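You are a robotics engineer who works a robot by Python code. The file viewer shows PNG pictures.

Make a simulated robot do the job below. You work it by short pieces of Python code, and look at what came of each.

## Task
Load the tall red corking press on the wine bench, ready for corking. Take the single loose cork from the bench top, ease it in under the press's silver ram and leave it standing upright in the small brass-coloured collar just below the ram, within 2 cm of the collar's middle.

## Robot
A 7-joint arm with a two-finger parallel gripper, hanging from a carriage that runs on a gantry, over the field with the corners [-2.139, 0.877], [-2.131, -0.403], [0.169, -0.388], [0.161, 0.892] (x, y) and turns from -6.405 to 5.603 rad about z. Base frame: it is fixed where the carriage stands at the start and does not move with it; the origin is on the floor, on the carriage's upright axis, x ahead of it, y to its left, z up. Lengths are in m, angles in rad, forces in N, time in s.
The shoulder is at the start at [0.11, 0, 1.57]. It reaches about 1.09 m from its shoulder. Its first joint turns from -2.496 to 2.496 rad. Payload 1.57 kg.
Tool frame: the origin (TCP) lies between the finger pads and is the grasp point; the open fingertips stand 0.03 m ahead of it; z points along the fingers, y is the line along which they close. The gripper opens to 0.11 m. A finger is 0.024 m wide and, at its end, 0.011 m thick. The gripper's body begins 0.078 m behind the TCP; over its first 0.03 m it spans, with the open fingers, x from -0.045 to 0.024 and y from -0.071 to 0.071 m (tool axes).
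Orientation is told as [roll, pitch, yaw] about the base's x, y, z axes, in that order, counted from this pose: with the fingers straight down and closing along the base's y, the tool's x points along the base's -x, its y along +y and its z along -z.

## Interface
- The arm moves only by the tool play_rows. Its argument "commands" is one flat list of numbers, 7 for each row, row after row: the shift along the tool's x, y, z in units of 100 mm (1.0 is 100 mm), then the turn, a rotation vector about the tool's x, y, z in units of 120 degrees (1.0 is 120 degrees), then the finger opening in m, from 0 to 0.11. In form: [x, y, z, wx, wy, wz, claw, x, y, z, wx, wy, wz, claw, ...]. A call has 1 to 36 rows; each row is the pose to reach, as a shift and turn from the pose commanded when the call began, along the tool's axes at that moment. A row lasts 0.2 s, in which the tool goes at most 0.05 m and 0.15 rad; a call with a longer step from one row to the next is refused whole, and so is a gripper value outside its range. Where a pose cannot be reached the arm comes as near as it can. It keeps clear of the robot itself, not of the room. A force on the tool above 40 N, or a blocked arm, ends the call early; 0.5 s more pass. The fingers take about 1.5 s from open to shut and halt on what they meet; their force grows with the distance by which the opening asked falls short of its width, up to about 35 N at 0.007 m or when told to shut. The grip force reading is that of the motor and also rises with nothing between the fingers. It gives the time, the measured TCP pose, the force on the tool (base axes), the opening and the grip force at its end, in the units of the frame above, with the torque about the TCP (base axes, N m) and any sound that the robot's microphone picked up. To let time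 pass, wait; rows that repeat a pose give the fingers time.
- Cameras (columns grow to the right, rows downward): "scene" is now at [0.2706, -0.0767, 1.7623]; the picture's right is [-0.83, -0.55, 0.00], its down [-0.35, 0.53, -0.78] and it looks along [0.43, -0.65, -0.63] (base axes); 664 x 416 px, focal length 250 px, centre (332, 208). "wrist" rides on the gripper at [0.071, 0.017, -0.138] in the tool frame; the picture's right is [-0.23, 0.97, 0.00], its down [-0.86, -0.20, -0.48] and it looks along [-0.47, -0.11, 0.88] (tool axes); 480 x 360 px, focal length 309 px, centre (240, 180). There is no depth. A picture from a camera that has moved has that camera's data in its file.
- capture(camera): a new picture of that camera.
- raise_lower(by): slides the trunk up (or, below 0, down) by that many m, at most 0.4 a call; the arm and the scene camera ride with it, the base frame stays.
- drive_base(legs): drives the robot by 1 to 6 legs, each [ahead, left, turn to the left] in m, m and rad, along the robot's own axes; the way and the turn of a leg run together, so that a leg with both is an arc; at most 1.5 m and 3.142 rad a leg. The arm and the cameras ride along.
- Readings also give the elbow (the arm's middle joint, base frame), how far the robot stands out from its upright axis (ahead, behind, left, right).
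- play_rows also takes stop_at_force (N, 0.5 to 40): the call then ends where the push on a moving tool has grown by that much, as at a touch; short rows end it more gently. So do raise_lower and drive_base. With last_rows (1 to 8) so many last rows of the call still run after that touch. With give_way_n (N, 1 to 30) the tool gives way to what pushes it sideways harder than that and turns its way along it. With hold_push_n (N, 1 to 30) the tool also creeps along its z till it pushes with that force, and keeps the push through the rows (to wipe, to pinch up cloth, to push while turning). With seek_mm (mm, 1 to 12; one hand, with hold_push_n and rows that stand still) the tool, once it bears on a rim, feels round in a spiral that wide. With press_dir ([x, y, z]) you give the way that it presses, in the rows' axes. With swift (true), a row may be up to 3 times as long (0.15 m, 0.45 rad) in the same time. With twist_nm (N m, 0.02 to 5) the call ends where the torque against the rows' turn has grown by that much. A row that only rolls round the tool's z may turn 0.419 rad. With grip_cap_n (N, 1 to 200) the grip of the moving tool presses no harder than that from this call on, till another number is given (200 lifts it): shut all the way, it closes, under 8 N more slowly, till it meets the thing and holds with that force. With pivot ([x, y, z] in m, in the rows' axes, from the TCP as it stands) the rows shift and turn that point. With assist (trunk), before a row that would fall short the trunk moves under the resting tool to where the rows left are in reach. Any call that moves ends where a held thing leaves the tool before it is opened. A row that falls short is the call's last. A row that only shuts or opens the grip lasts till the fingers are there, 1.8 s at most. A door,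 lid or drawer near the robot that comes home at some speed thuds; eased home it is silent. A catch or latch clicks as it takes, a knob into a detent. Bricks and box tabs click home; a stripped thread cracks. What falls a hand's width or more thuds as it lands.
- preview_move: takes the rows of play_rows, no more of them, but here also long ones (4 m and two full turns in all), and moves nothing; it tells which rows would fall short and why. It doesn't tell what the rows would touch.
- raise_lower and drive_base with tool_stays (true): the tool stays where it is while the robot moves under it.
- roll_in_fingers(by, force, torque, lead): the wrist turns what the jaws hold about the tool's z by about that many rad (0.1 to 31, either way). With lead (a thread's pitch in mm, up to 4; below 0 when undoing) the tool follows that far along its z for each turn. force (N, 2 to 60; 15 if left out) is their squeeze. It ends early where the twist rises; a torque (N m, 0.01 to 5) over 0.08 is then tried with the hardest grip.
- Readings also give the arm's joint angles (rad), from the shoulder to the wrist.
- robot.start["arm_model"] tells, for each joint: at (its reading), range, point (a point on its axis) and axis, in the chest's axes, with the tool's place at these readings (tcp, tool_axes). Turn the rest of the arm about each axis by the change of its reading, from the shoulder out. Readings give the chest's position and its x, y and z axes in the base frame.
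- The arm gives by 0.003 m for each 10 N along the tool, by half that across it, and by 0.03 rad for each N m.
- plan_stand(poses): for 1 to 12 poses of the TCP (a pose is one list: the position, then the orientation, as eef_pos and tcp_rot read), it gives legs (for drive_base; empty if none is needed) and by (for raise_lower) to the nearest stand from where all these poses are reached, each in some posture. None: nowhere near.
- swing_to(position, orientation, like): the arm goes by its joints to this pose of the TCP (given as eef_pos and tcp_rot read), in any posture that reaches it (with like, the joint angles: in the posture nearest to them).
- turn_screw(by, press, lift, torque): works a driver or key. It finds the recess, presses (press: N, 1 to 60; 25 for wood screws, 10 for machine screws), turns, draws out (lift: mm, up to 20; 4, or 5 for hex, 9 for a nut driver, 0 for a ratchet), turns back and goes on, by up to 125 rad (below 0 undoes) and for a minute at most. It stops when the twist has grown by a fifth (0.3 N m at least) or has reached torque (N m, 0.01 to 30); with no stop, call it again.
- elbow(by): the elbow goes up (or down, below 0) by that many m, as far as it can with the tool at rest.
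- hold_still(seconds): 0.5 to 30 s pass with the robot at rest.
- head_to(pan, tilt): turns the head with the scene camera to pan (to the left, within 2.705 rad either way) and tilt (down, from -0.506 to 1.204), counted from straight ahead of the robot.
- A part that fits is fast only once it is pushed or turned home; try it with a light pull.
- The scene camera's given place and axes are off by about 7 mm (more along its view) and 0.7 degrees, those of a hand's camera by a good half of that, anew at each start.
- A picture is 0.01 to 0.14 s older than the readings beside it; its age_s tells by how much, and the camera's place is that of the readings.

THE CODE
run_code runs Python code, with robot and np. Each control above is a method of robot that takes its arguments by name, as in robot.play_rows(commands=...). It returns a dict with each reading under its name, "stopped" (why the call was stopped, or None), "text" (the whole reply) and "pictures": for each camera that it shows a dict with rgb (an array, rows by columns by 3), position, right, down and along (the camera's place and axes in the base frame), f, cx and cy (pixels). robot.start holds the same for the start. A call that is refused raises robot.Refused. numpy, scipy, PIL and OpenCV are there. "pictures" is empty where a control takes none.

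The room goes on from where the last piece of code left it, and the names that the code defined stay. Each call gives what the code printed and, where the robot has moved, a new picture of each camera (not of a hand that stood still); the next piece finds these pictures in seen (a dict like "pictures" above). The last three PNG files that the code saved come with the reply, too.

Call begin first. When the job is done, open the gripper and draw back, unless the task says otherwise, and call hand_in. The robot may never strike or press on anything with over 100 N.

Request:
begin()

```text
The code runs in /workdir/runs/start0.
t: 0.0
eef_pos: [0.5339, -0.3824, 0.9995]
tcp_rot: [0.002, 0.0, 0.002]
ft_force: [-0.1, -0.4, 0.6]
moment: [-0.03, -0.01, -0.02]
finger_gap: 0.11
grip_force: 0.0
joint angles: [1.524, 0.642, -0.621, -0.188, 0.412, -0.325, -0.541]
elbow: [0.3925, -0.2982, 1.4155]
trunk travel left (down, up): [-0.423, 0.172]
robot x, y, heading: [0.0025, -0.0005, -0.0]
stands out: [0.599, 0.14, 0.1, 0.453]
chest position: [-0.0004, 0.0005, 1.4854]
chest axes: [[1.0, 0.0, 0.0], [0.0, 1.0, 0.0], [0.0, 0.0, 1.0]]
head pan, tilt: [-0.986, 0.684]
at 0 s; pictures: scene, wrist
```

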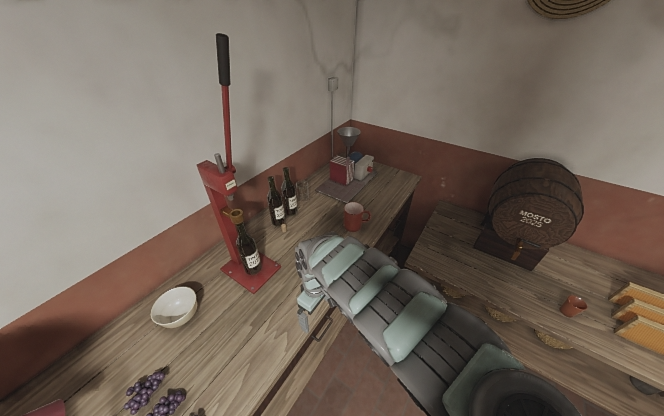

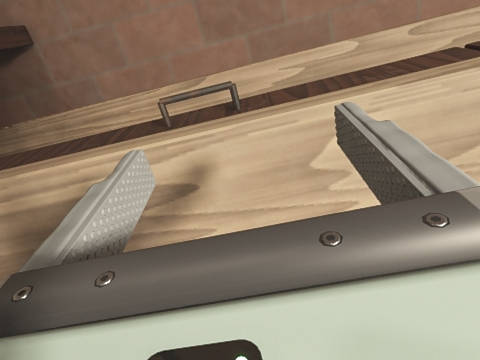

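```python
import numpy as np, cv2
from PIL import Image
s=robot.start
for k,v in s.items():
    if k not in('pictures','text'): print(k,v)
for k,p in s['pictures'].items():
    print(k,{a:b for a,b in p.items() if a!='rgb'})
def crop(p,x0,y0,x1,y1,sc,name):
    im=Image.fromarray(p['rgb'][y0:y1,x0:x1]).resize(((x1-x0)*sc,(y1-y0)*sc),Image.BICUBIC); im.save(name)
crop(s['pictures']['scene'],170,130,350,310,5,'a.png')
```

```text
stopped None
t 0.0
eef_pos [0.5339, -0.3824, 0.9995]
tcp_rot [0.002, 0.0, 0.002]
ft_force [-0.1, -0.4, 0.6]
moment [-0.03, -0.01, -0.02]
finger_gap 0.11
grip_force 0.0
joint angles [1.524, 0.642, -0.621, -0.188, 0.412, -0.325, -0.541]
elbow [0.3925, -0.2982, 1.4155]
trunk travel left (down, up) [-0.423, 0.172]
robot x, y, heading [0.0025, -0.0005, -0.0]
stands out [0.599, 0.14, 0.1, 0.453]
chest position [-0.0004, 0.0005, 1.4854]
chest axes [[1.0, 0.0, 0.0], [0.0, 1.0, 0.0], [0.0, 0.0, 1.0]]
head pan, tilt [-0.986, 0.684]
arm_model {'at': [1.52332, 0.6428, -0.62169, -0.18919, 0.41242, -0.32498, -0.5414], 'range': [[-2.46091, 2.46091], [-0.41888, 0.64577], [-0.62832, 0.62832], [-0.29671, 0.64577], [-2.86234, 2.86234], [-0.68068, 0.68068], [-3.00197, 3.00197]], 'point': [[0.11, 0.0, 0.085], [0.1148, -0.1015, -0.0704], [0.158, -0.2102, -0.0291], [0.394, -0.2978, -0.0684], [0.4402, -0.3255, -0.1049], [0.5337, -0.3818, -0.2517], [0.5337, -0.3817, -0.3117]], 'axis': [[0.0, 0.0, -1.0], [-2.9966, -0.1424, 0.0], [0.0332, -0.6997, -1.8733], [-1.1169, -3.6045, 1.3266], [0.7093, -0.4264, -0.5614], [-1.5457, -2.5712, 0.0], [-0.0002, 0.0001, -1.0]], 'slides': [False, False, False, False, False, False, False], 'tcp': [0.5337, -0.3817, -0.4847], 'tool_axes': [[-1.0, -0.0001, 0.0002], [-0.0001, 1.0, 0.0001], [-0.0002, 0.0001, -1.0]]}
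scene {'position': array([ 0.2706, -0.0767,  1.7623]), 'right': array([-0.8343, -0.5514,  0.    ]), 'down': array([-0.3482,  0.5268, -0.7754]), 'along': array([ 0.4275, -0.6469, -0.6315]), 'f': 250.4, 'cx': 332.0, 'cy': 208.0, 'age_s': 0.036}
wrist {'position': array([ 0.4627, -0.3655,  1.1372]), 'right': array([0.2266, 0.974 , 0.0014]), 'down': array([ 0.8555, -0.1998,  0.4777]), 'along': array([ 0.4656, -0.1071, -0.8785]), 'f': 308.7, 'cx': 240.0, 'cy': 180.0, 'age_s': 0.03}
at 0 s; pictures: a.png
```

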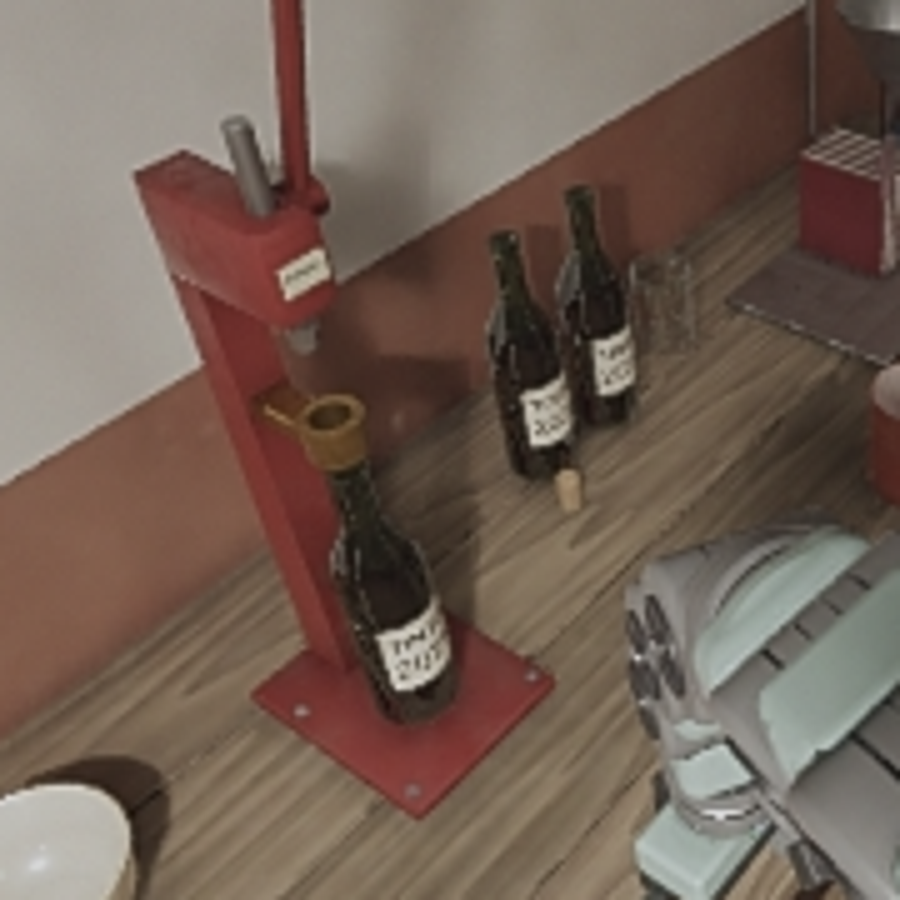

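```python
from scipy.spatial.transform import Rotation as Rot
V={}
V['s0']=s['pictures']['scene']
def ray(p,u,v):
    d=np.array(p['along'])+(u-p['cx'])/p['f']*np.array(p['right'])+(v-p['cy'])/p['f']*np.array(p['down'])
    return np.array(p['position']),d/np.linalg.norm(d)
def tri(obs):
    A=np.zeros((3,3));b=np.zeros(3)
    for p,u,v in obs:
        o,d=ray(p,u,v);M=np.eye(3)-np.outer(d,d);A+=M;b+=M@o
    X=np.linalg.solve(A,b)
    return X,[np.round(proj(p,X)-[u,v],1) for p,u,v in obs]
def proj(p,X):
    d=np.array(X)-p['position'];z=d@p['along']
    return np.array([p['cx']+p['f']*(d@p['right'])/z,p['cy']+p['f']*(d@p['down'])/z])
def onz(p,u,v,z):
    o,d=ray(p,u,v);return o+d*(z-o[2])/d[2]
def show(r):
    for k in ['stopped','t','eef_pos','tcp_rot','ft_force','moment','finger_gap','grip_force','joint angles','elbow','trunk travel left (down, up)','robot x, y, heading']:
        print(k,':',r.get(k),end=' | ')
    print()
r=robot.raise_lower(by=0.15);show(r)
r=robot.head_to(pan=-0.6,tilt=0.7)
r=robot.capture(camera='scene');print(r['text']);V['s1']=r['pictures']['scene']
```

```text
stopped : None | t : 2.4 | eef_pos : [0.5342, -0.3816, 1.1498] | tcp_rot : [0.002, 0.0, 0.002] | ft_force : [0.8, 0.7, 0.3] | moment : [-0.03, -0.02, 0.0] | finger_gap : 0.11 | grip_force : 0.0 | joint angles : [1.527, 0.644, -0.625, -0.188, 0.417, -0.326, -0.541] | elbow : [0.3942, -0.2962, 1.5667] | trunk travel left (down, up) : [-0.573, 0.022] | robot x, y, heading : [0.0025, -0.0005, -0.0] | 
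taken
at 4 s; pictures: scene, wrist
```

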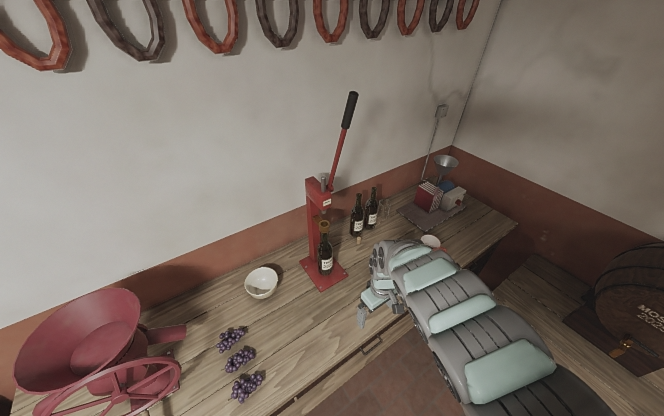

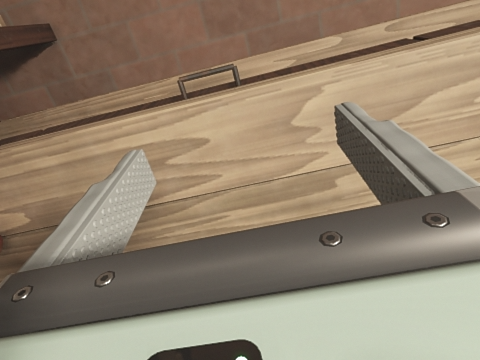

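```python
r=robot.drive_base(legs=[[0,-0.35,0]]);show(r)
r=robot.head_to(pan=-0.3,tilt=0.75)
r=robot.capture(camera='scene');V['s2']=r['pictures']['scene']
crop(V['s1'],280,150,420,300,6,'a.png')
crop(V['s2'],250,100,450,300,5,'b.png')
```

```text
stopped : None | t : 5.8 | eef_pos : [0.5334, -0.734, 1.1509] | tcp_rot : [0.004, 0.0, 0.0] | ft_force : [-0.6, 0.2, -0.1] | moment : [0.03, 0.0, 0.03] | finger_gap : 0.11 | grip_force : 0.2 | joint angles : [1.531, 0.646, -0.627, -0.187, 0.421, -0.328, -0.543] | elbow : [0.3917, -0.651, 1.5639] | trunk travel left (down, up) : [-0.571, 0.024] | robot x, y, heading : [-0.003, -0.3542, -0.003] |
at 7 s; pictures: scene, wrist, a.png, b.png
```

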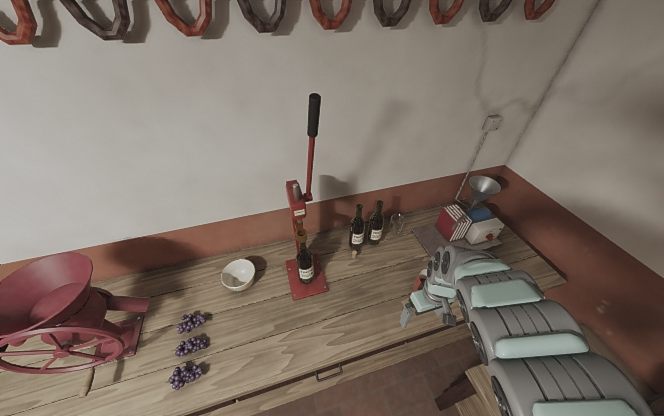

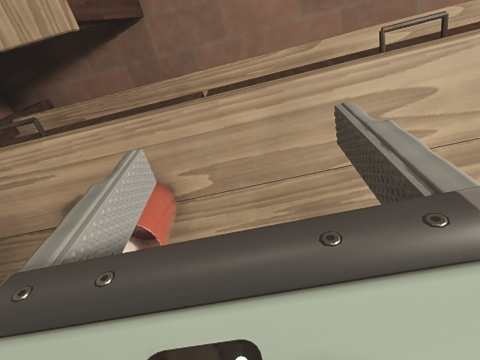

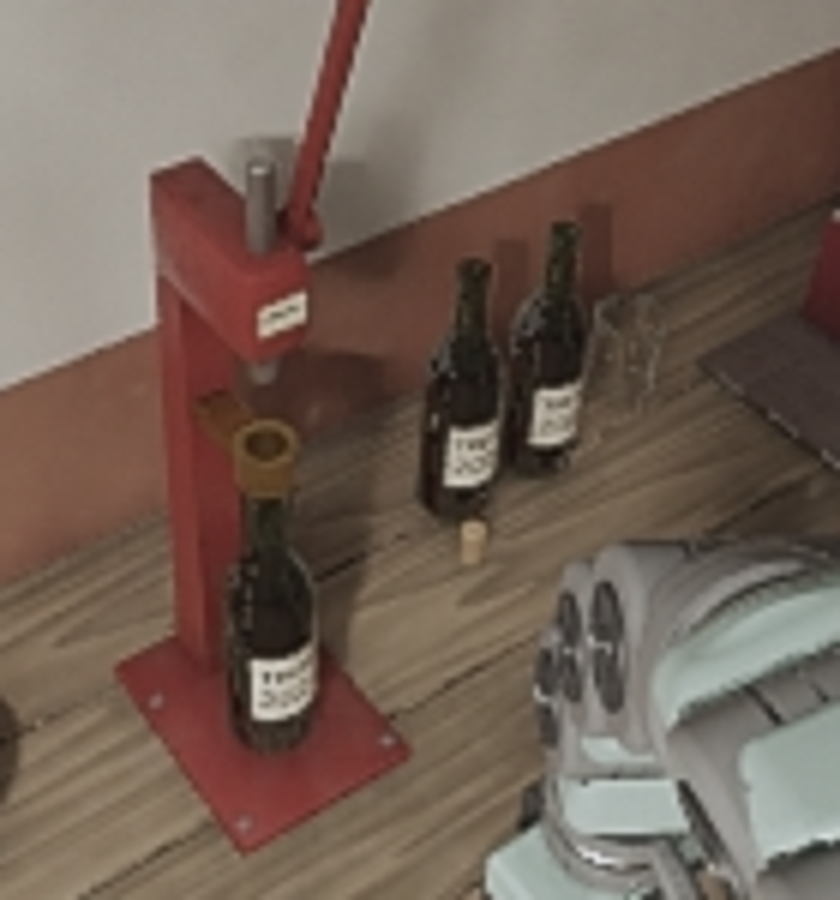

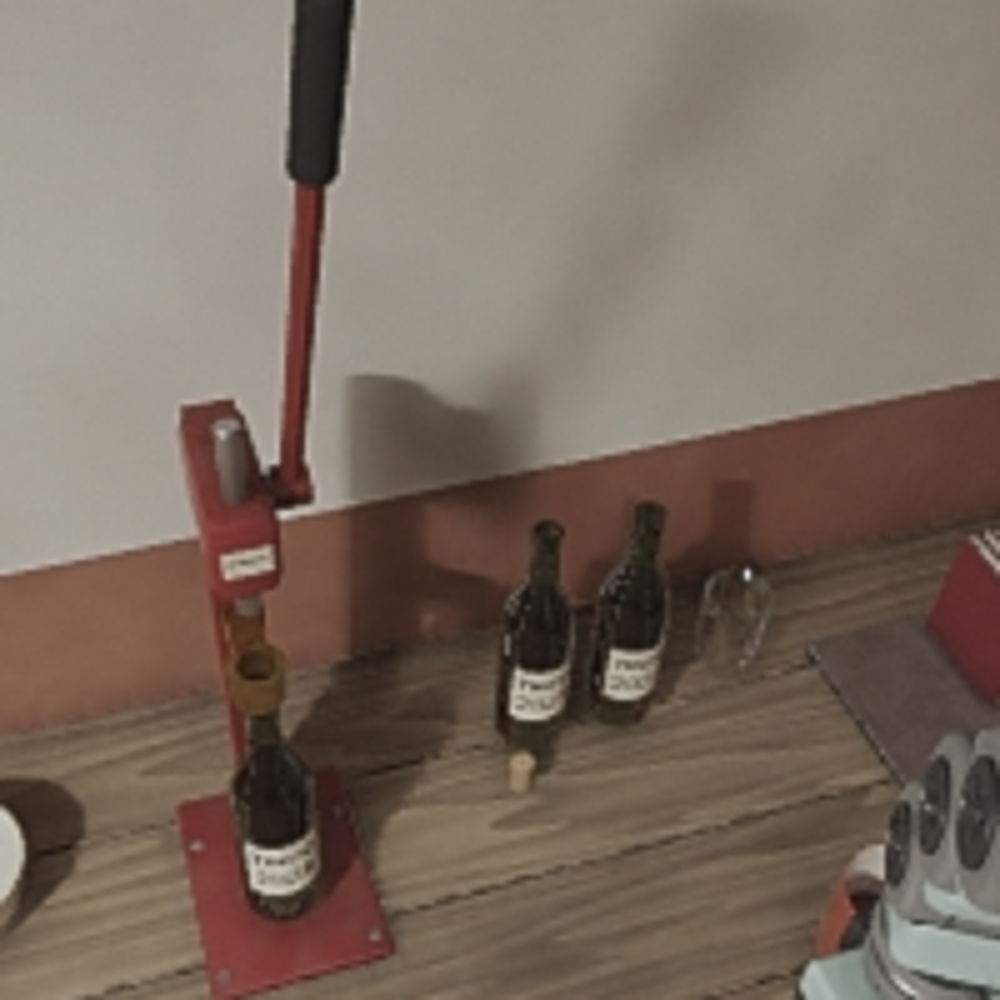

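```python
def c0(X,Y): return (V['s0'],170+X/5,130+Y/5)
def c1(X,Y): return (V['s1'],280+X/6,150+Y/6)
def c2(X,Y): return (V['s2'],250+X/5,100+Y/5)
pts={'corktop':[c0(568,476),c1(474,528),c2(522,760)],
'corkbot':[c0(572,506),c1(473,558),c2(520,786)],
'collar':[c0(331,414),c1(265,441),c2(258,663)],
'ramtop':[c0(235,123),c1(260,165),c2(228,427)],
'rambot':[c0(305,346),c1(264,375),c2(249,608)],
'screwFL':[c0(413,792),c1(244,823),c2(223,975)],
'screwFR':[c0(531,677),c1(388,741),c2(376,935)],
'screwBL':[c0(302,711),c1(156,700),c2(197,846)],
'bot1top':[c0(505,238),c1(475,265),c2(549,527)],
'bot2top':[c0(579,191),c1(565,228),c2(650,508)],
'label':[c0(304,274),c1(282,314),c2(247,563)],
'headFLbot':[c0(285,328),c1(255,362),c2(224,598)],
}
for k,o in pts.items():
    X,e=tri(o);print(k,np.round(X,3),e)
for k in V: print(k,V[k]['position'])
```

```text
corktop [ 0.988 -0.708  0.902] [array([-1.4, -0.3]), array([ 0.6, -0.1]), array([0.5, 0.9])]
corkbot [ 0.987 -0.708  0.861] [array([-1.1, -0.4]), array([0.3, 0.1]), array([0.5, 0.7])]
collar [ 0.94  -0.456  1.183] [array([-1.7, -0.3]), array([ 0.6, -0. ]), array([0.6, 0.8])]
ramtop [ 0.937 -0.455  1.414] [array([-1.2, -0.4]), array([0.4, 0. ]), array([0.4, 0.6])]
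rambot [ 0.939 -0.454  1.247] [array([-1.2, -0.4]), array([0.3, 0. ]), array([0.5, 0.7])]
screwFL [ 0.872 -0.384  0.862] [array([-1.9, -0.5]), array([ 0.4, -0.1]), array([0.7, 1.3])]
screwFR [ 0.871 -0.524  0.861] [array([-1.3, -0.2]), array([ 0.4, -0.2]), array([0.5, 1. ])]
screwBL [ 1.011 -0.385  0.864] [array([-1.8, -0.3]), array([0.6, 0.1]), array([0.6, 0.9])]
bot1top [ 1.062 -0.747  1.137] [array([-1.4, -0.5]), array([0.4, 0.1]), array([0.6, 0.9])]
bot2top [ 1.054 -0.842  1.143] [array([-1.3, -0.3]), array([ 0.6, -0. ]), array([0.5, 0.7])]
label [ 0.914 -0.454  1.315] [array([-1.5, -0.5]), array([0.5, 0.1]), array([0.6, 0.7])]
headFLbot [ 0.92  -0.435  1.28 ] [array([-0.9, -0.4]), array([ 0.1, -0.1]), array([0.4, 0.7])]
s0 [ 0.2706 -0.0767  1.7623]
s1 [ 0.2952 -0.0515  1.9084]
s2 [ 0.3046 -0.3779  1.9037]
at 7 s; pictures: none, as the robot has not moved
```

```python
R0=np.diag([-1.,1,-1])
def Rof(rpy): return Rot.from_euler('xyz',rpy).as_matrix()@R0
def rpyof(R): return Rot.from_matrix(R@R0).as_euler('xyz')
def Rtilt(a,yaw=0):
    a=np.radians(a);return Rof([0,np.pi/2-a,np.pi+np.radians(yaw)])
for a in [0,10,20,30,45]:
    rp=list(rpyof(Rtilt(a))) if a else [0,np.pi/2,np.pi]
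    for nm,ps in [('cork',[[0.98,-0.708,0.89],[0.88,-0.708,0.93]]),('collar',[[0.93,-0.456,1.21],[0.8,-0.456,1.23]])]:
        try:
            r=robot.plan_stand(poses=[p+rp for p in ps]);print(a,nm,r['text'])
        except Exception as e: print(a,nm,e)
```

```text
0 cork legs: [[0.1427, -0.0338, 0.0]]
by: -0.5
0 collar legs: []
by: -0.2
10 cork legs: [[0.169, -0.0336, 0.0]]
by: -0.4
10 collar legs: []
by: -0.2
20 cork legs: [[0.169, -0.0336, 0.0]]
by: -0.4
20 collar legs: [[0.075, 0.0, 0.0]]
by: 0.0
30 cork legs: [[0.1427, -0.0338, 0.0]]
by: -0.4
30 collar legs: [[0.075, 0.0, 0.0]]
by: 0.0
45 cork legs: [[0.169, -0.0336, 0.0]]
by: -0.4
45 collar legs: [[0.075, 0.0, 0.0]]
by: 0.0
at 7 s; pictures: scene, wrist
```

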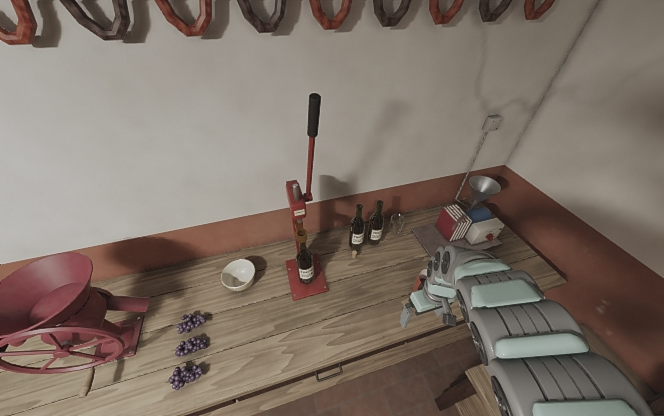

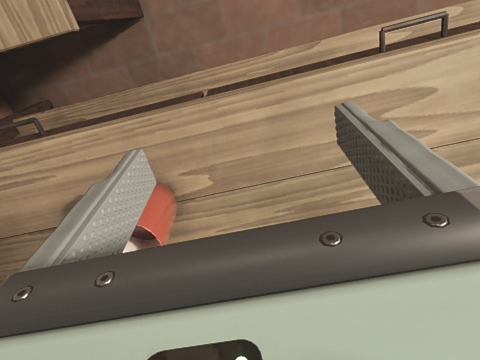

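```python
from scipy.optimize import least_squares
am=s['arm_model'];Q0=np.array(am['at']);RG=np.array(am['range']);PT=np.array(am['point']);AX=np.array(am['axis'])
def fk(q,chest=np.zeros(3),head=0):
    R=np.eye(3);t=np.zeros(3);pts=[]
    for i in range(7):
        pts.append(R@PT[i]+t)
        Ri=Rot.from_rotvec(AX[i]*(q[i]-Q0[i])).as_matrix()
        t=R@(PT[i]-Ri@PT[i])+t;R=R@Ri
    p=R@np.array(am['tcp'])+t;Rt=R@np.array(am['tool_axes']).T
    H=Rot.from_euler('z',head).as_matrix()
    return H@p+chest,H@Rt,np.array(pts)@H.T+chest
def ik(p,R,chest,q0,head=0,w=0.002):
    def f(q):
        pp,RR,_=fk(q,chest,head)
        return np.r_[pp-p,0.3*Rot.from_matrix(RR@R.T).as_rotvec(),w*(q-q0)*np.linalg.norm(AX,axis=1)]
    r=least_squares(f,np.clip(q0,RG[:,0]+1e-3,RG[:,1]-1e-3),bounds=(RG[:,0],RG[:,1]))
    return r.x,np.linalg.norm(r.fun[:6])
np.set_printoptions(precision=3,suppress=True,linewidth=160)
r=robot.hold_still(seconds=0.5);print(r['text'])
print(fk(np.array(r['joint angles']),np.array(r['chest position'])))
print(fk(np.zeros(7)))
rng=np.random.default_rng(0)
def sols(p,R,chest,head=0,n=30):
    out=[]
    for i in range(n):
        q0=rng.uniform(RG[:,0],RG[:,1])
        q,e=ik(np.array(p),R,np.array(chest),q0,head,w=1e-4)
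        if e<2e-3: out.append(q)
    return out
for nm,p,R,ch in [('cork',[0.98,-0.708,0.89],Rtilt(20),[0.16,-0.388,1.235]),('collar',[0.93,-0.456,1.21],Rtilt(20),[0.05,-0.388,1.435])]:
    print(nm)
    for q in sols(p,R,ch)[:10]: print(q,fk(q,np.array(ch))[2][[1,3,5]].ravel())
```

```text
t: 7.5
eef_pos: [0.5335, -0.7334, 1.1501]
tcp_rot: [0.002, 0.0, 0.0]
ft_force: [-1.2, 0.3, 0.9]
mean force: [-0.01, 0.25, -0.03]
moment: [-0.03, -0.02, -0.01]
finger_gap: 0.11
grip_force: 0.1
joint angles: [1.531, 0.646, -0.627, -0.187, 0.421, -0.328, -0.541]
elbow: [0.3922, -0.6468, 1.5655]
trunk travel left (down, up): [-0.571, 0.024]
robot x, y, heading: [-0.003, -0.354, -0.003]
stands out: [0.598, 0.14, 0.1, 0.453]
chest position: [0.0013, -0.3513, 1.6325]
chest axes: [[1.0, -0.0015, 0.0], [0.0015, 1.0, 0.0], [0.0, 0.0, 1.0]]
head pan, tilt: [-0.298, 0.75]
(array([ 0.535, -0.734,  1.151]), array([[-1.   , -0.   ,  0.   ],
       [-0.   ,  1.   , -0.001],
       [-0.   , -0.001, -1.   ]]), array([[ 0.111, -0.351,  1.718],
       [ 0.115, -0.453,  1.562],
       [ 0.158, -0.561,  1.604],
       [ 0.394, -0.649,  1.565],
       [ 0.44 , -0.677,  1.529],
       [ 0.535, -0.734,  1.384],
       [ 0.535, -0.734,  1.324]]))
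(array([ 0.08 ,  0.038, -0.904]), array([[-1., -0., -0.],
       [-0.,  1., -0.],
       [ 0., -0., -1.]]), array([[ 0.11 ,  0.   ,  0.085],
       [ 0.212, -0.   , -0.07 ],
       [ 0.212,  0.038, -0.188],
       [ 0.14 ,  0.038, -0.433],
       [ 0.14 ,  0.038, -0.498],
       [ 0.08 ,  0.038, -0.671],
       [ 0.08 ,  0.038, -0.731]]))
cork
[ 1.561  0.48  -0.585 -0.12   1.91  -0.114  0.952] [ 0.271 -0.49   1.165  0.536 -0.689  1.066  0.761 -0.708  0.97 ]
[ 0.474  0.322  0.064  0.182 -2.212  0.245 -0.924] [ 0.36  -0.434  1.165  0.591 -0.545  0.901  0.761 -0.708  0.97 ]
[ 0.054  0.361  0.329  0.085 -1.756  0.238 -1.235] [ 0.371 -0.394  1.165  0.607 -0.518  0.955  0.761 -0.708  0.97 ]
[ 0.474  0.322  0.064  0.182 -2.211  0.245 -0.924] [ 0.36  -0.434  1.165  0.591 -0.545  0.901  0.761 -0.708  0.97 ]
[ 0.139  0.345  0.279  0.117 -1.853  0.237 -1.129] [ 0.371 -0.402  1.165  0.599 -0.526  0.937  0.761 -0.708  0.97 ]
[ 0.51   0.32   0.039  0.185 -2.246  0.246 -0.915] [ 0.359 -0.438  1.165  0.591 -0.546  0.899  0.761 -0.708  0.97 ]
[ 0.797  0.609 -0.212 -0.287 -0.655  0.229 -2.638] [ 0.341 -0.461  1.165  0.683 -0.613  1.182  0.761 -0.708  0.97 ]
[ 0.318  0.593  0.367 -0.297  1.799 -0.296  0.516] [ 0.367 -0.42   1.165  0.62  -0.636  1.157  0.761 -0.708  0.97 ]
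[ 1.089  0.293 -0.298  0.269  0.439 -0.366  2.336] [ 0.317 -0.478  1.165  0.565 -0.575  0.905  0.761 -0.708  0.97 ]
[ 0.613  0.316 -0.033  0.191 -2.343  0.248 -0.899] [ 0.353 -0.446  1.165  0.591 -0.547  0.896  0.761 -0.708  0.97 ]
collar
[ 0.769  0.308 -0.516  0.332 -0.332 -0.402  2.785] [ 0.233 -0.459  1.365  0.514 -0.386  1.161  0.711 -0.456  1.29 ]
[ 1.063  0.279 -0.628  0.137  2.577  0.188 -0.152] [ 0.209 -0.477  1.365  0.492 -0.429  1.182  0.711 -0.456  1.29 ]
[-0.646  0.404  0.628  0.154  0.879 -0.303  2.673] [ 0.241 -0.327  1.365  0.483 -0.388  1.23   0.711 -0.456  1.29 ]
[-0.646  0.404  0.628  0.153  0.879 -0.303  2.672] [ 0.241 -0.327  1.365  0.483 -0.388  1.23   0.711 -0.456  1.29 ]
[ 0.439  0.336 -0.226  0.384 -0.035 -0.457  2.911] [ 0.252 -0.431  1.365  0.538 -0.405  1.124  0.711 -0.456  1.29 ]
[ 0.085  0.348  0.068  0.258 -2.862  0.291 -0.187] [ 0.261 -0.397  1.365  0.537 -0.415  1.122  0.711 -0.456  1.29 ]
[-0.761  0.504  0.59  -0.02  -2.097  0.16  -1.088] [ 0.234 -0.318  1.365  0.513 -0.311  1.281  0.711 -0.456  1.29 ]
[-0.121  0.351  0.222  0.232 -2.684  0.269 -0.211] [ 0.261 -0.376  1.365  0.526 -0.411  1.135  0.711 -0.456  1.29 ]
[ 0.737  0.311 -0.442  0.22   2.862  0.253 -0.237] [ 0.235 -0.456  1.365  0.519 -0.407  1.145  0.711 -0.456  1.29 ]
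[ 0.737  0.311 -0.442  0.22   2.862  0.253 -0.237] [ 0.235 -0.456  1.365  0.519 -0.407  1.145  0.711 -0.456  1.29 ]
at 7 s; pictures: scene, wrist
```

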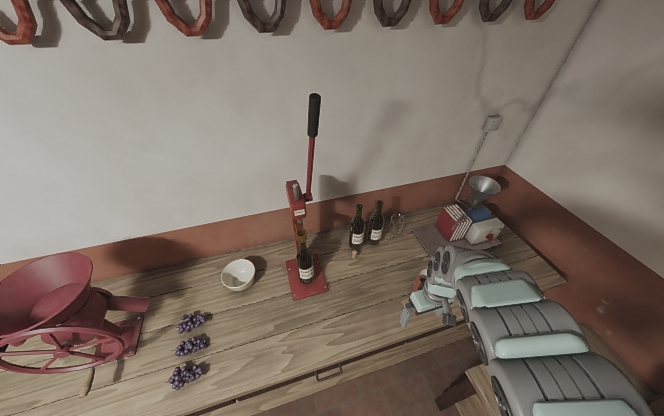

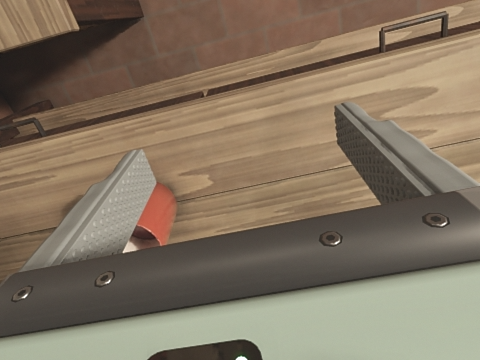

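```python
print('edge',onz(V['s2'],330,360,0.855),onz(V['s2'],200,408,0.855),onz(V['s1'],370,338,0.855))
print('handle',tri([(V['s0'],222,36),(V['s1'],353,93),(V['s2'],315,96)]))
print('mug',onz(V['s0'],353,208,0.95))
def marg(q): return np.min(np.minimum(q-RG[:,0],RG[:,1]-q)*np.linalg.norm(AX,axis=1))
for chz in [1.2,1.28]:
  ch=np.array([0.16,-0.385,chz])
  S=sols([0.975,-0.708,0.89],Rtilt(15),ch,n=80)
  S=[q for q in S if fk(q,ch)[2][3,2]>1.0]
  S.sort(key=lambda q:-marg(q))
  print(chz)
  for q in S[:10]: print(q,round(marg(q),2),fk(q,ch)[2][[2,3,4,5]].ravel())
```

```text
edge [ 0.589 -0.458  0.855] [ 0.581 -0.006  0.855] [ 0.568 -0.424  0.855]
handle (array([ 0.863, -0.512,  1.707]), [array([-1.5, -0.5]), array([0.8, 0.3]), array([0.4, 0.2])])
mug [ 0.73  -0.968  0.95 ]
1.2
[ 0.036  0.576  0.554 -0.192  1.533 -0.328  0.911] 0.15 [ 0.489 -0.355  1.148  0.6   -0.578  1.095  0.627 -0.621  1.053  0.75  -0.708  0.95 ]
[ 0.226  0.607  0.46  -0.281  1.693 -0.315  0.576] 0.06 [ 0.489 -0.396  1.159  0.603 -0.622  1.127  0.628 -0.651  1.074  0.75  -0.708  0.95 ]
[ 1.646  0.471 -0.628 -0.104  1.93  -0.119  0.932] 0.0 [ 0.291 -0.605  1.111  0.519 -0.686  1.029  0.574 -0.705  1.     0.75  -0.708  0.95 ]
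[ 1.646  0.471 -0.628 -0.104  1.93  -0.119  0.931] 0.0 [ 0.291 -0.605  1.111  0.519 -0.686  1.029  0.574 -0.705  1.     0.75  -0.708  0.95 ]
[ 1.667  0.433 -0.628 -0.027  1.066 -0.123  1.729] 0.0 [ 0.287 -0.603  1.098  0.514 -0.679  1.009  0.573 -0.702  0.997  0.75  -0.708  0.95 ]
[ 0.469  0.619  0.102 -0.297 -0.947  0.266 -2.639] 0.0 [ 0.479 -0.448  1.163  0.679 -0.606  1.162  0.713 -0.628  1.111  0.75  -0.708  0.95 ]
[ 0.893  0.63  -0.294 -0.297 -0.526  0.259 -2.657] 0.0 [ 0.434 -0.528  1.167  0.675 -0.61   1.162  0.709 -0.632  1.111  0.75  -0.708  0.95 ]
[ 1.667  0.433 -0.628 -0.027  1.065 -0.123  1.73 ] 0.0 [ 0.287 -0.603  1.098  0.514 -0.679  1.009  0.573 -0.702  0.997  0.75  -0.708  0.95 ]
1.28
[ 0.046  0.371  0.324  0.024 -1.383  0.231 -1.675] 0.61 [ 0.479 -0.357  1.158  0.616 -0.511  1.008  0.663 -0.552  0.99   0.75  -0.708  0.95 ]
[ 0.031  0.386  0.336  0.003 -1.352  0.237 -1.743] 0.59 [ 0.481 -0.353  1.162  0.623 -0.51   1.02   0.669 -0.552  1.     0.75  -0.708  0.95 ]
[ 0.035  0.436  0.346 -0.066 -1.285  0.254 -1.965] 0.57 [ 0.487 -0.355  1.179  0.645 -0.516  1.061  0.686 -0.558  1.032  0.75  -0.708  0.95 ]
[ 0.026  0.422  0.347 -0.047 -1.301  0.25  -1.903] 0.56 [ 0.485 -0.353  1.174  0.639 -0.513  1.05   0.681 -0.555  1.023  0.75  -0.708  0.95 ]
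[ 0.114  0.343  0.407  0.055  1.755 -0.3    1.571] 0.44 [ 0.476 -0.37   1.149  0.562 -0.559  1.001  0.601 -0.61   0.99   0.75  -0.708  0.95 ]
[ 0.098  0.347  0.416  0.044  1.771 -0.303  1.538] 0.43 [ 0.476 -0.367  1.15   0.564 -0.557  1.005  0.602 -0.609  0.993  0.75  -0.708  0.95 ]
[ 0.087  0.351  0.422  0.036  1.782 -0.306  1.513] 0.41 [ 0.477 -0.365  1.151  0.566 -0.556  1.009  0.604 -0.608  0.995  0.75  -0.708  0.95 ]
[ 0.21   0.513  0.265 -0.177 -1.146  0.267 -2.359] 0.4 [ 0.493 -0.394  1.206  0.671 -0.558  1.128  0.706 -0.591  1.084  0.75  -0.708  0.95 ]
[ 0.192  0.508  0.41  -0.213  1.864 -0.348  0.691] 0.33 [ 0.493 -0.39   1.204  0.619 -0.596  1.125  0.639 -0.632  1.075  0.75  -0.708  0.95 ]
[ 0.366  0.535  0.164 -0.221 -1.014  0.27  -2.531] 0.3 [ 0.489 -0.428  1.214  0.679 -0.585  1.151  0.712 -0.612  1.102  0.75  -0.708  0.95 ]
at 7 s; pictures: none, as the robot has not moved
```

```python
r=robot.drive_base(legs=[[-0.25,0.2,0]]);show(r)
ch=np.array(r['chest position'])
qref=np.array([0.192,0.508,0.41,-0.213,1.864,-0.348,0.691])
p=ch+[0.79,-0.305,-0.38]
q,e=ik(p,Rtilt(15),ch,qref);print(p,q,e,marg(q))
r=robot.swing_to(position=list(p),orientation=list(rpyof(Rtilt(15))),like=list(q));show(r)
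```

```text
stopped : None | t : 9.7 | eef_pos : [0.2855, -0.5327, 1.1496] | tcp_rot : [0.002, 0.0, 0.0] | ft_force : [1.1, -1.0, 0.0] | moment : [-0.01, 0.0, -0.05] | finger_gap : 0.11 | grip_force : 0.0 | joint angles : [1.532, 0.646, -0.628, -0.187, 0.421, -0.326, -0.541] | elbow : [0.1482, -0.4474, 1.5673] | trunk travel left (down, up) : [-0.571, 0.024] | robot x, y, heading : [-0.2482, -0.1511, -0.0] | 
[ 0.543 -0.455  1.253] [ 0.079  0.532  0.516 -0.239  1.783 -0.358  0.629] 1.1348551795183834e-05 0.22441917464822717
stopped : None | t : 14.5 | eef_pos : [0.5427, -0.4558, 1.2518] | tcp_rot : [-0.001, 1.315, -3.137] | ft_force : [-0.8, -0.1, -0.5] | moment : [0.02, -0.05, 0.16] | finger_gap : 0.11 | grip_force : 0.1 | joint angles : [1.351, 0.127, -0.539, 0.283, 0.202, -0.347, 1.908] | elbow : [0.1344, -0.2954, 1.3014] | trunk travel left (down, up) : [-0.539, 0.056] | robot x, y, heading : [-0.2486, -0.1508, -0.0] |
at 14 s; pictures: scene, wrist
```

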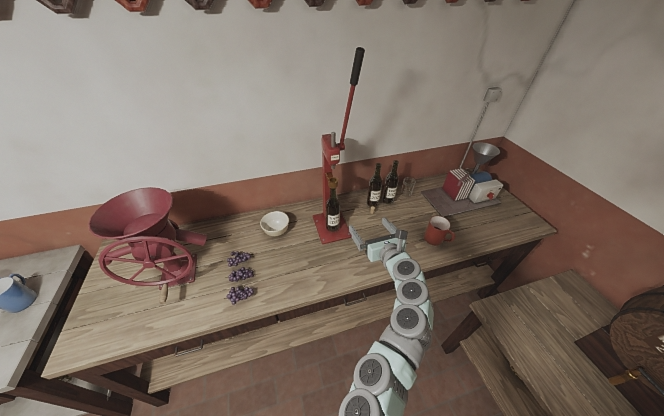

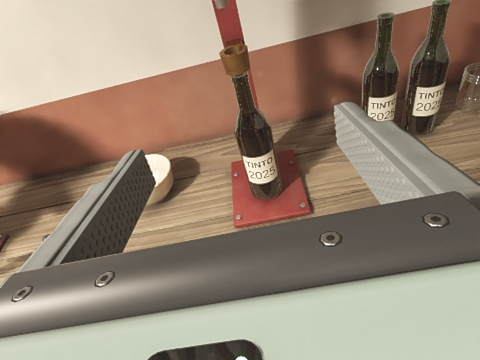

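```python
V['w0']=seen['wrist'];V['s3']=seen['scene']
r=robot.elbow(by=0.15);print(r['text'])
```

```text
t: 15.5
eef_pos: [0.5429, -0.4543, 1.2518]
tcp_rot: [0.007, 1.307, -3.139]
ft_force: [0.2, 0.6, 0.1]
moment: [-0.01, -0.01, 0.0]
finger_gap: 0.11
grip_force: 0.0
joint angles: [1.384, 0.119, -0.545, 0.265, 0.201, -0.33, 1.866]
elbow: [0.1309, -0.2943, 1.3151]
out of reach, approached as far as the arm can: row 1
trunk travel left (down, up): [-0.539, 0.056]
robot x, y, heading: [-0.2486, -0.1509, -0.0]
stands out: [0.824, 0.14, 0.1, 0.375]
chest position: [-0.2483, -0.1487, 1.6205]
chest axes: [[1.0, -0.0016, 0.0], [0.0016, 1.0, 0.0], [0.0, 0.0, 1.0]]
head pan, tilt: [-0.298, 0.75]
at 16 s; pictures: scene, wrist
```

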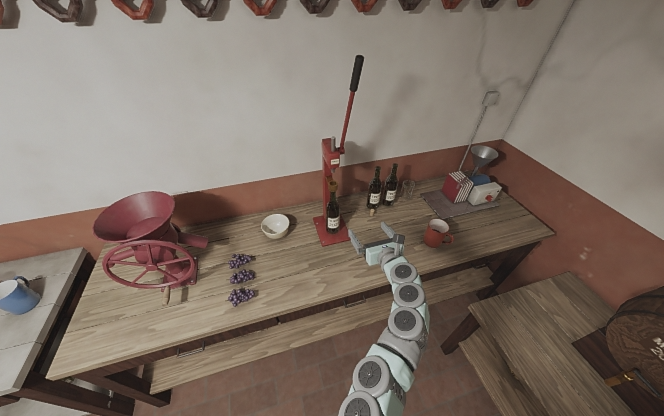

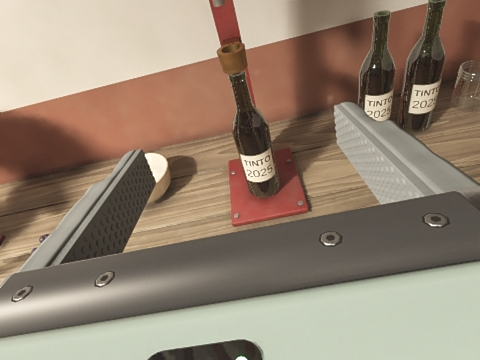

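```python
ch=np.array(r['chest position']);qc=np.array(r['joint angles'])
pp,RR,pts=fk(qc,ch);print(pp,rpyof(RR),pts)
S=sols(r['eef_pos'],Rtilt(15),ch,n=80)
S.sort(key=lambda q:-fk(q,ch)[2][3,2])
for q in S[::2]: print(q,round(marg(q),2),fk(q,ch)[2][[3,4,5]].ravel())
```

```text
[ 0.546 -0.374  1.248] [ 0.004  1.308 -3.138] [[-0.138 -0.149  1.706]
 [-0.119 -0.249  1.55 ]
 [-0.074 -0.282  1.439]
 [ 0.134 -0.215  1.308]
 [ 0.172 -0.267  1.315]
 [ 0.321 -0.374  1.308]
 [ 0.378 -0.374  1.293]]
[ 1.096  0.59  -0.451 -0.27  -0.348  0.251 -2.782] 0.11 [ 0.24  -0.382  1.533  0.275 -0.397  1.481  0.318 -0.454  1.312]
[ 1.447  0.562 -0.621 -0.29   2.848 -0.3    0.241] 0.01 [ 0.167 -0.419  1.502  0.193 -0.431  1.444  0.318 -0.454  1.312]
[ 1.466  0.557 -0.628 -0.283  2.841 -0.292  0.236] 0.0 [ 0.162 -0.421  1.499  0.19  -0.432  1.441  0.318 -0.454  1.312]
[ 0.074  0.545  0.529 -0.242  1.743 -0.353  0.636] 0.2 [ 0.191 -0.349  1.494  0.211 -0.382  1.442  0.318 -0.454  1.312]
[-0.038  0.513  0.569 -0.188  1.724 -0.358  0.837] 0.12 [ 0.188 -0.321  1.472  0.208 -0.363  1.427  0.318 -0.454  1.312]
[ 1.71   0.396 -0.628 -0.143  2.215 -0.139  0.384] 0.0 [ 0.094 -0.439  1.412  0.145 -0.449  1.373  0.318 -0.454  1.312]
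[ 1.715  0.389 -0.624 -0.135  2.141 -0.134  0.438] 0.01 [ 0.092 -0.438  1.407  0.144 -0.449  1.37   0.318 -0.454  1.312]
[ 1.73   0.359 -0.608 -0.088  1.641 -0.117  0.869] 0.04 [ 0.086 -0.435  1.391  0.142 -0.452  1.361  0.318 -0.454  1.312]
[ 1.735  0.352 -0.607 -0.073  1.469 -0.117  1.029] 0.04 [ 0.085 -0.433  1.388  0.142 -0.452  1.361  0.318 -0.454  1.312]
[ 1.745  0.338 -0.611 -0.048  1.192 -0.122  1.282] 0.04 [ 0.085 -0.427  1.383  0.142 -0.449  1.361  0.318 -0.454  1.312]
[-0.148  0.35   0.557 -0.002  1.882 -0.33   1.467] 0.14 [ 0.148 -0.29   1.376  0.181 -0.344  1.361  0.318 -0.454  1.312]
[-0.163  0.369  0.449  0.008 -1.315  0.25  -1.665] 0.36 [ 0.194 -0.249  1.365  0.239 -0.293  1.349  0.318 -0.454  1.312]
[-0.144  0.346  0.434  0.037 -1.338  0.239 -1.573] 0.39 [ 0.183 -0.253  1.349  0.231 -0.295  1.336  0.318 -0.454  1.312]
[ 1.74   0.198 -0.611  0.1    0.324 -0.239  1.813] 0.03 [ 0.1   -0.347  1.343  0.15  -0.388  1.34   0.318 -0.454  1.312]
[ 1.398  0.206 -0.522  0.121 -2.717  0.18  -1.304] 0.15 [ 0.139 -0.286  1.312  0.195 -0.319  1.307  0.318 -0.454  1.312]
[ 0.083  0.289  0.309  0.147 -1.618  0.21  -1.224] 0.64 [ 0.15  -0.277  1.291  0.204 -0.313  1.29   0.318 -0.454  1.312]
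[ 1.292  0.219 -0.406  0.26   0.45  -0.344  2.053] 0.45 [ 0.129 -0.301  1.28   0.168 -0.35   1.296  0.318 -0.454  1.312]
[ 0.195  0.283  0.244  0.174 -1.759  0.21  -1.134] 0.77 [ 0.146 -0.283  1.276  0.201 -0.318  1.278  0.318 -0.454  1.312]
[ 0.213  0.282  0.233  0.177 -1.78   0.211 -1.123] 0.79 [ 0.146 -0.284  1.274  0.201 -0.319  1.276  0.318 -0.454  1.312]
[ 0.433  0.276  0.236  0.259  1.225 -0.299  2.273] 0.73 [ 0.104 -0.341  1.27   0.152 -0.38   1.292  0.318 -0.454  1.312]
[ 0.994  0.249 -0.294  0.202 -2.513  0.227 -1.109] 0.35 [ 0.153 -0.278  1.266  0.207 -0.315  1.27   0.318 -0.454  1.312]
[ 0.528  0.274  0.168  0.278  1.113 -0.31   2.317] 0.68 [ 0.107 -0.341  1.26   0.153 -0.379  1.284  0.318 -0.454  1.312]
[ 1.015  0.247 -0.213  0.3    0.645 -0.354  2.224] 0.78 [ 0.127 -0.313  1.251  0.167 -0.358  1.276  0.318 -0.454  1.312]
[ 0.59   0.271 -0.015  0.22  -2.189  0.228 -1.014] 0.67 [ 0.15  -0.287  1.249  0.204 -0.322  1.257  0.318 -0.454  1.312]
[ 0.707  0.267  0.03   0.301  0.923 -0.332  2.336] 0.67 [ 0.114 -0.334  1.247  0.158 -0.373  1.274  0.318 -0.454  1.312]
[ 0.862  0.259 -0.093  0.307  0.776 -0.347  2.297] 0.7 [ 0.122 -0.324  1.244  0.163 -0.366  1.272  0.318 -0.454  1.312]
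at 16 s; pictures: none, as the robot has not moved
```

```python
def rot(ax,a): return Rot.from_rotvec(np.array(ax,float)*a).as_matrix()
def fk(q,chest=np.zeros(3),head=0,full=False):
    R=rot([0,0,1],head);p=chest+R@np.array([0.11,0,0.085]);allp=[p.copy()];pts=[p.copy()]
    R=R@rot([0,0,-1],q[0])
    def adv(d):
        nonlocal p
        p=p+R@np.array([0,0,-d]);allp.append(p.copy())
    for d in (0.085,0.065,0.065): adv(d);R=R@rot([0,-1,0],q[1])
    pts.append(p)
    for d in (0.065,0.065): adv(d);R=R@rot([-1,0,0],q[2])
    pts.append(p)
    for d in (0.065,)*4: adv(d);R=R@rot([0,-1,0],q[3])
    pts.append(p)
    adv(0.065);R=R@rot([0,0,-1],q[4]);pts.append(p)
    for d in (0.07,0.06,0.06): adv(d);R=R@rot([0,-1,0],q[5])
    pts.append(p)
    adv(0.06);R=R@rot([0,0,-1],q[6]);pts.append(p)
    adv(0.173)
    return p,R@R0,np.array(allp if full else pts)
# sign search
import itertools
print(fk(Q0));print(PT)
```

```text
(array([ 0.537, -0.383, -0.482]), array([[-1., -0.,  0.],
       [-0.,  1.,  0.],
       [-0.,  0., -1.]]), array([[ 0.11 ,  0.   ,  0.085],
       [ 0.115, -0.101, -0.07 ],
       [ 0.158, -0.21 , -0.029],
       [ 0.393, -0.297, -0.068],
       [ 0.439, -0.325, -0.105],
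       [ 0.537, -0.383, -0.249],
       [ 0.537, -0.383, -0.309]]))
[[ 0.11   0.     0.085]
 [ 0.115 -0.102 -0.07 ]
 [ 0.158 -0.21  -0.029]
 [ 0.394 -0.298 -0.068]
 [ 0.44  -0.326 -0.105]
 [ 0.534 -0.382 -0.252]
 [ 0.534 -0.382 -0.312]]
at 16 s; pictures: none, as the robot has not moved
```

```python
def fk(q,chest=np.zeros(3),head=0,full=False):
    R=rot([0,0,1],head);p=chest+R@np.array([0.11,0,0.085]);allp=[p.copy()];pts=[p.copy()]
    R=R@rot([0,0,-1],q[0])
    def adv(d):
        nonlocal p
        p=p-d*R[:,2];allp.append(p.copy())
    A=rot([0,-1,0],q[1])
    for d in (0.085,0.065,0.065): adv(d);R=R@A
    pts.append(p);A=rot([-1,0,0],q[2])
    for d in (0.065,0.065): adv(d);R=R@A
    pts.append(p);A=rot([0,-1,0],q[3])
    for d in (0.065,)*4: adv(d);R=R@A
    pts.append(p)
    adv(0.065);R=R@rot([0,0,-1],q[4]);pts.append(p);A=rot([0,-1,0],q[5])
    for d in (0.06,0.065,0.065): adv(d);R=R@A
    pts.append(p)
    adv(0.06);R=R@rot([0,0,-1],q[6]);pts.append(p)
    adv(0.173)
    return p,R@R0,np.array(allp if full else pts)
print(fk(Q0)[0]);pp,RR,pts=fk(qc,ch);print(pp,rpyof(RR),pts[3],r['eef_pos'],r['elbow'])
for rel in ([0.79,-0.305,-0.37],[0.815,-0.323,-0.45]):
    S=sols(ch+rel,Rtilt(15),ch,n=40)
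    S.sort(key=lambda q:-fk(q,ch)[2][3,2]);print(rel)
    for q in S[::2]: print(q,round(marg(q),2),fk(q,ch)[2][[3,4,5]].ravel())
```

```text
[ 0.534 -0.381 -0.485]
[ 0.543 -0.452  1.253] [ 0.004  1.308 -3.139] [ 0.13  -0.294  1.314] [0.5429, -0.4543, 1.2518] [0.1309, -0.2943, 1.3151]
[0.79, -0.305, -0.37]
[-0.3    0.105  0.628  0.184 -0.951  0.18  -1.129] 0.0 [ 0.082 -0.364  1.33   0.139 -0.395  1.329  0.317 -0.454  1.311]
[-0.299  0.105  0.628  0.184  2.19  -0.18   2.014] 0.0 [ 0.082 -0.365  1.33   0.139 -0.395  1.329  0.317 -0.454  1.311]
[-1.556 -0.091  0.627 -0.212  0.083  0.312 -1.364] 0.0 [ 0.126 -0.299  1.328  0.166 -0.35   1.329  0.317 -0.454  1.311]
[-0.167  0.123  0.577  0.22   1.992 -0.18   2.12 ] 0.1 [ 0.079 -0.369  1.321  0.138 -0.398  1.323  0.317 -0.454  1.311]
[-0.11   0.13   0.552  0.235 -1.237  0.182 -0.976] 0.15 [ 0.079 -0.371  1.317  0.137 -0.399  1.32   0.317 -0.454  1.311]
[ 1.272  0.133 -0.477  0.289 -2.843  0.337 -1.222] 0.02 [ 0.129 -0.296  1.302  0.168 -0.348  1.311  0.317 -0.454  1.311]
[ 0.08   0.15   0.451  0.278 -1.526  0.198 -0.847] 0.35 [ 0.079 -0.373  1.301  0.137 -0.4    1.31   0.317 -0.454  1.311]
[-1.907 -0.138  0.454 -0.297 -2.814 -0.338  1.942] 0.0 [ 0.129 -0.297  1.298  0.167 -0.348  1.308  0.317 -0.454  1.311]
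[ 0.261  0.165  0.333  0.311 -1.781  0.225 -0.776] 0.59 [ 0.082 -0.369  1.284  0.139 -0.398  1.299  0.317 -0.454  1.311]
[ 0.908  0.166 -0.209  0.341 -2.518  0.33  -0.986] 0.34 [ 0.118 -0.316  1.27   0.16  -0.361  1.289  0.317 -0.454  1.311]
[ 0.854  0.169 -0.163  0.345  0.678 -0.325  2.191] 0.81 [ 0.115 -0.321  1.267  0.158 -0.364  1.287  0.317 -0.454  1.311]
[0.815, -0.323, -0.45]
[ 0.077  0.483  0.403 -0.217 -1.099  0.343 -2.529] 0.32 [ 0.208 -0.374  1.411  0.228 -0.406  1.358  0.342 -0.472  1.231]
[-1.769 -0.419  0.435  0.141 -0.915 -0.182  0.438] 0.0 [ 0.142 -0.429  1.378  0.187 -0.444  1.334  0.342 -0.472  1.231]
[ 1.422  0.392 -0.45  -0.112  2.062 -0.162  0.544] 0.36 [ 0.133 -0.425  1.366  0.182 -0.441  1.326  0.342 -0.472  1.231]
[ 1.494  0.319 -0.467 -0.036  1.477 -0.139  0.976] 0.32 [ 0.12  -0.407  1.335  0.174 -0.429  1.306  0.342 -0.472  1.231]
[-1.645 -0.31   0.467  0.027 -1.739 -0.14   1.033] 0.32 [ 0.119 -0.405  1.332  0.173 -0.427  1.303  0.342 -0.472  1.231]
[-0.249  0.278  0.5   -0.007  2.22  -0.285  1.272] 0.26 [ 0.161 -0.331  1.324  0.198 -0.377  1.299  0.342 -0.472  1.231]
[ 1.416  0.238 -0.43   0.079 -2.272  0.184 -1.659] 0.4 [ 0.121 -0.371  1.299  0.174 -0.405  1.282  0.342 -0.472  1.231]
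[-0.062  0.225  0.419  0.103 -1.065  0.231 -1.62 ] 0.42 [ 0.133 -0.348  1.293  0.181 -0.39   1.278  0.342 -0.472  1.231]
[ 1.173  0.217 -0.315  0.164  0.833 -0.226  1.674] 0.63 [ 0.127 -0.351  1.275  0.177 -0.391  1.266  0.342 -0.472  1.231]
[ 0.245  0.218  0.263  0.181 -1.448  0.213 -1.403] 0.73 [ 0.121 -0.358  1.27   0.173 -0.396  1.263  0.342 -0.472  1.231]
[ 1.062  0.216 -0.253  0.187  0.884 -0.234  1.727] 0.75 [ 0.127 -0.348  1.268  0.177 -0.39   1.262  0.342 -0.472  1.231]
[ 0.338  0.218  0.208  0.196  1.574 -0.215  1.783] 0.84 [ 0.12  -0.358  1.265  0.173 -0.396  1.259  0.342 -0.472  1.231]
[ 0.448  0.219  0.14   0.208 -1.703  0.219 -1.323] 0.98 [ 0.12  -0.357  1.26   0.173 -0.396  1.256  0.342 -0.472  1.231]
[ 0.585  0.219  0.052  0.217 -1.859  0.226 -1.304] 1.0 [ 0.122 -0.354  1.257  0.173 -0.394  1.254  0.342 -0.472  1.231]
[ 0.693  0.219 -0.02   0.219 -1.969  0.232 -1.308] 0.89 [ 0.123 -0.352  1.256  0.174 -0.392  1.253  0.342 -0.472  1.231]
[-2.46  -0.219  0.013 -0.219 -1.959 -0.231  1.835] 0.0 [ 0.123 -0.352  1.256  0.174 -0.392  1.253  0.342 -0.472  1.231]
at 16 s; pictures: none, as the robot has not moved
```

```python
last=r
def state():
    global last
    last=robot.hold_still(seconds=0.5);return last
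def rows_to(p,R,gap,p0=None,Rc=None,step=0.02,astep=0.08,hold=1):
    if p0 is None: p0=np.array(last['eef_pos']);Rc=Rof(last['tcp_rot'])
    d=Rc.T@(np.array(p)-p0);w=Rot.from_matrix(Rc.T@R).as_rotvec()
    n=max(1,int(np.ceil(max(np.linalg.norm(d)/step,np.linalg.norm(w)/astep))))
    assert n+hold<=36,n
    rows=[]
    for i in list(range(1,n+1))+[n]*hold:
        f=i/n;rows+=list(d*f*10)+list(w*f/np.radians(120))+[gap]
    return [float(x) for x in rows]
def go(p,R,gap,step=0.02,astep=0.08,hold=1,**kw):
    global last
    last=robot.play_rows(commands=rows_to(p,R,gap,step=step,astep=astep,hold=hold),**kw)
    show(last)
    if 'reach' in last['text'] or last['stopped']: print(last['text'])
    return last
def cap(name,cam='wrist'):
    V[name]=robot.capture(camera=cam)['pictures'][cam];return V[name]
last=robot.drive_base(legs=[[0.24,0,0]]);show(last)
cap('w1')
go([0.81,-0.456,1.215],Rtilt(10),0.11,stop_at_force=8)
cap('w2')
crop(V['w2'],140,0,340,200,5,'a.png')
```

```text
stopped : None | t : 17.4 | eef_pos : [0.7836, -0.4552, 1.2523] | tcp_rot : [0.006, 1.309, -3.138] | ft_force : [0.4, 0.7, 0.6] | moment : [0.0, 0.03, 0.02] | finger_gap : 0.11 | grip_force : 0.1 | joint angles : [1.386, 0.119, -0.545, 0.265, 0.204, -0.33, 1.864] | elbow : [0.3715, -0.2966, 1.3154] | trunk travel left (down, up) : [-0.559, 0.036] | robot x, y, heading : [-0.0056, -0.1513, -0.004] | 
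stopped : None | t : 19.7 | eef_pos : [0.8095, -0.455, 1.2164] | tcp_rot : [-0.002, 1.4, 3.142] | ft_force : [0.4, 0.5, 0.3] | moment : [0.01, 0.02, -0.01] | finger_gap : 0.11 | grip_force : 0.0 | joint angles : [1.429, 0.178, -0.475, 0.147, 0.682, -0.225, 1.571] | elbow : [0.3648, -0.3363, 1.2948] | trunk travel left (down, up) : [-0.559, 0.036] | robot x, y, heading : [-0.007, -0.1503, -0.006] |
at 20 s; pictures: scene, wrist, a.png
```

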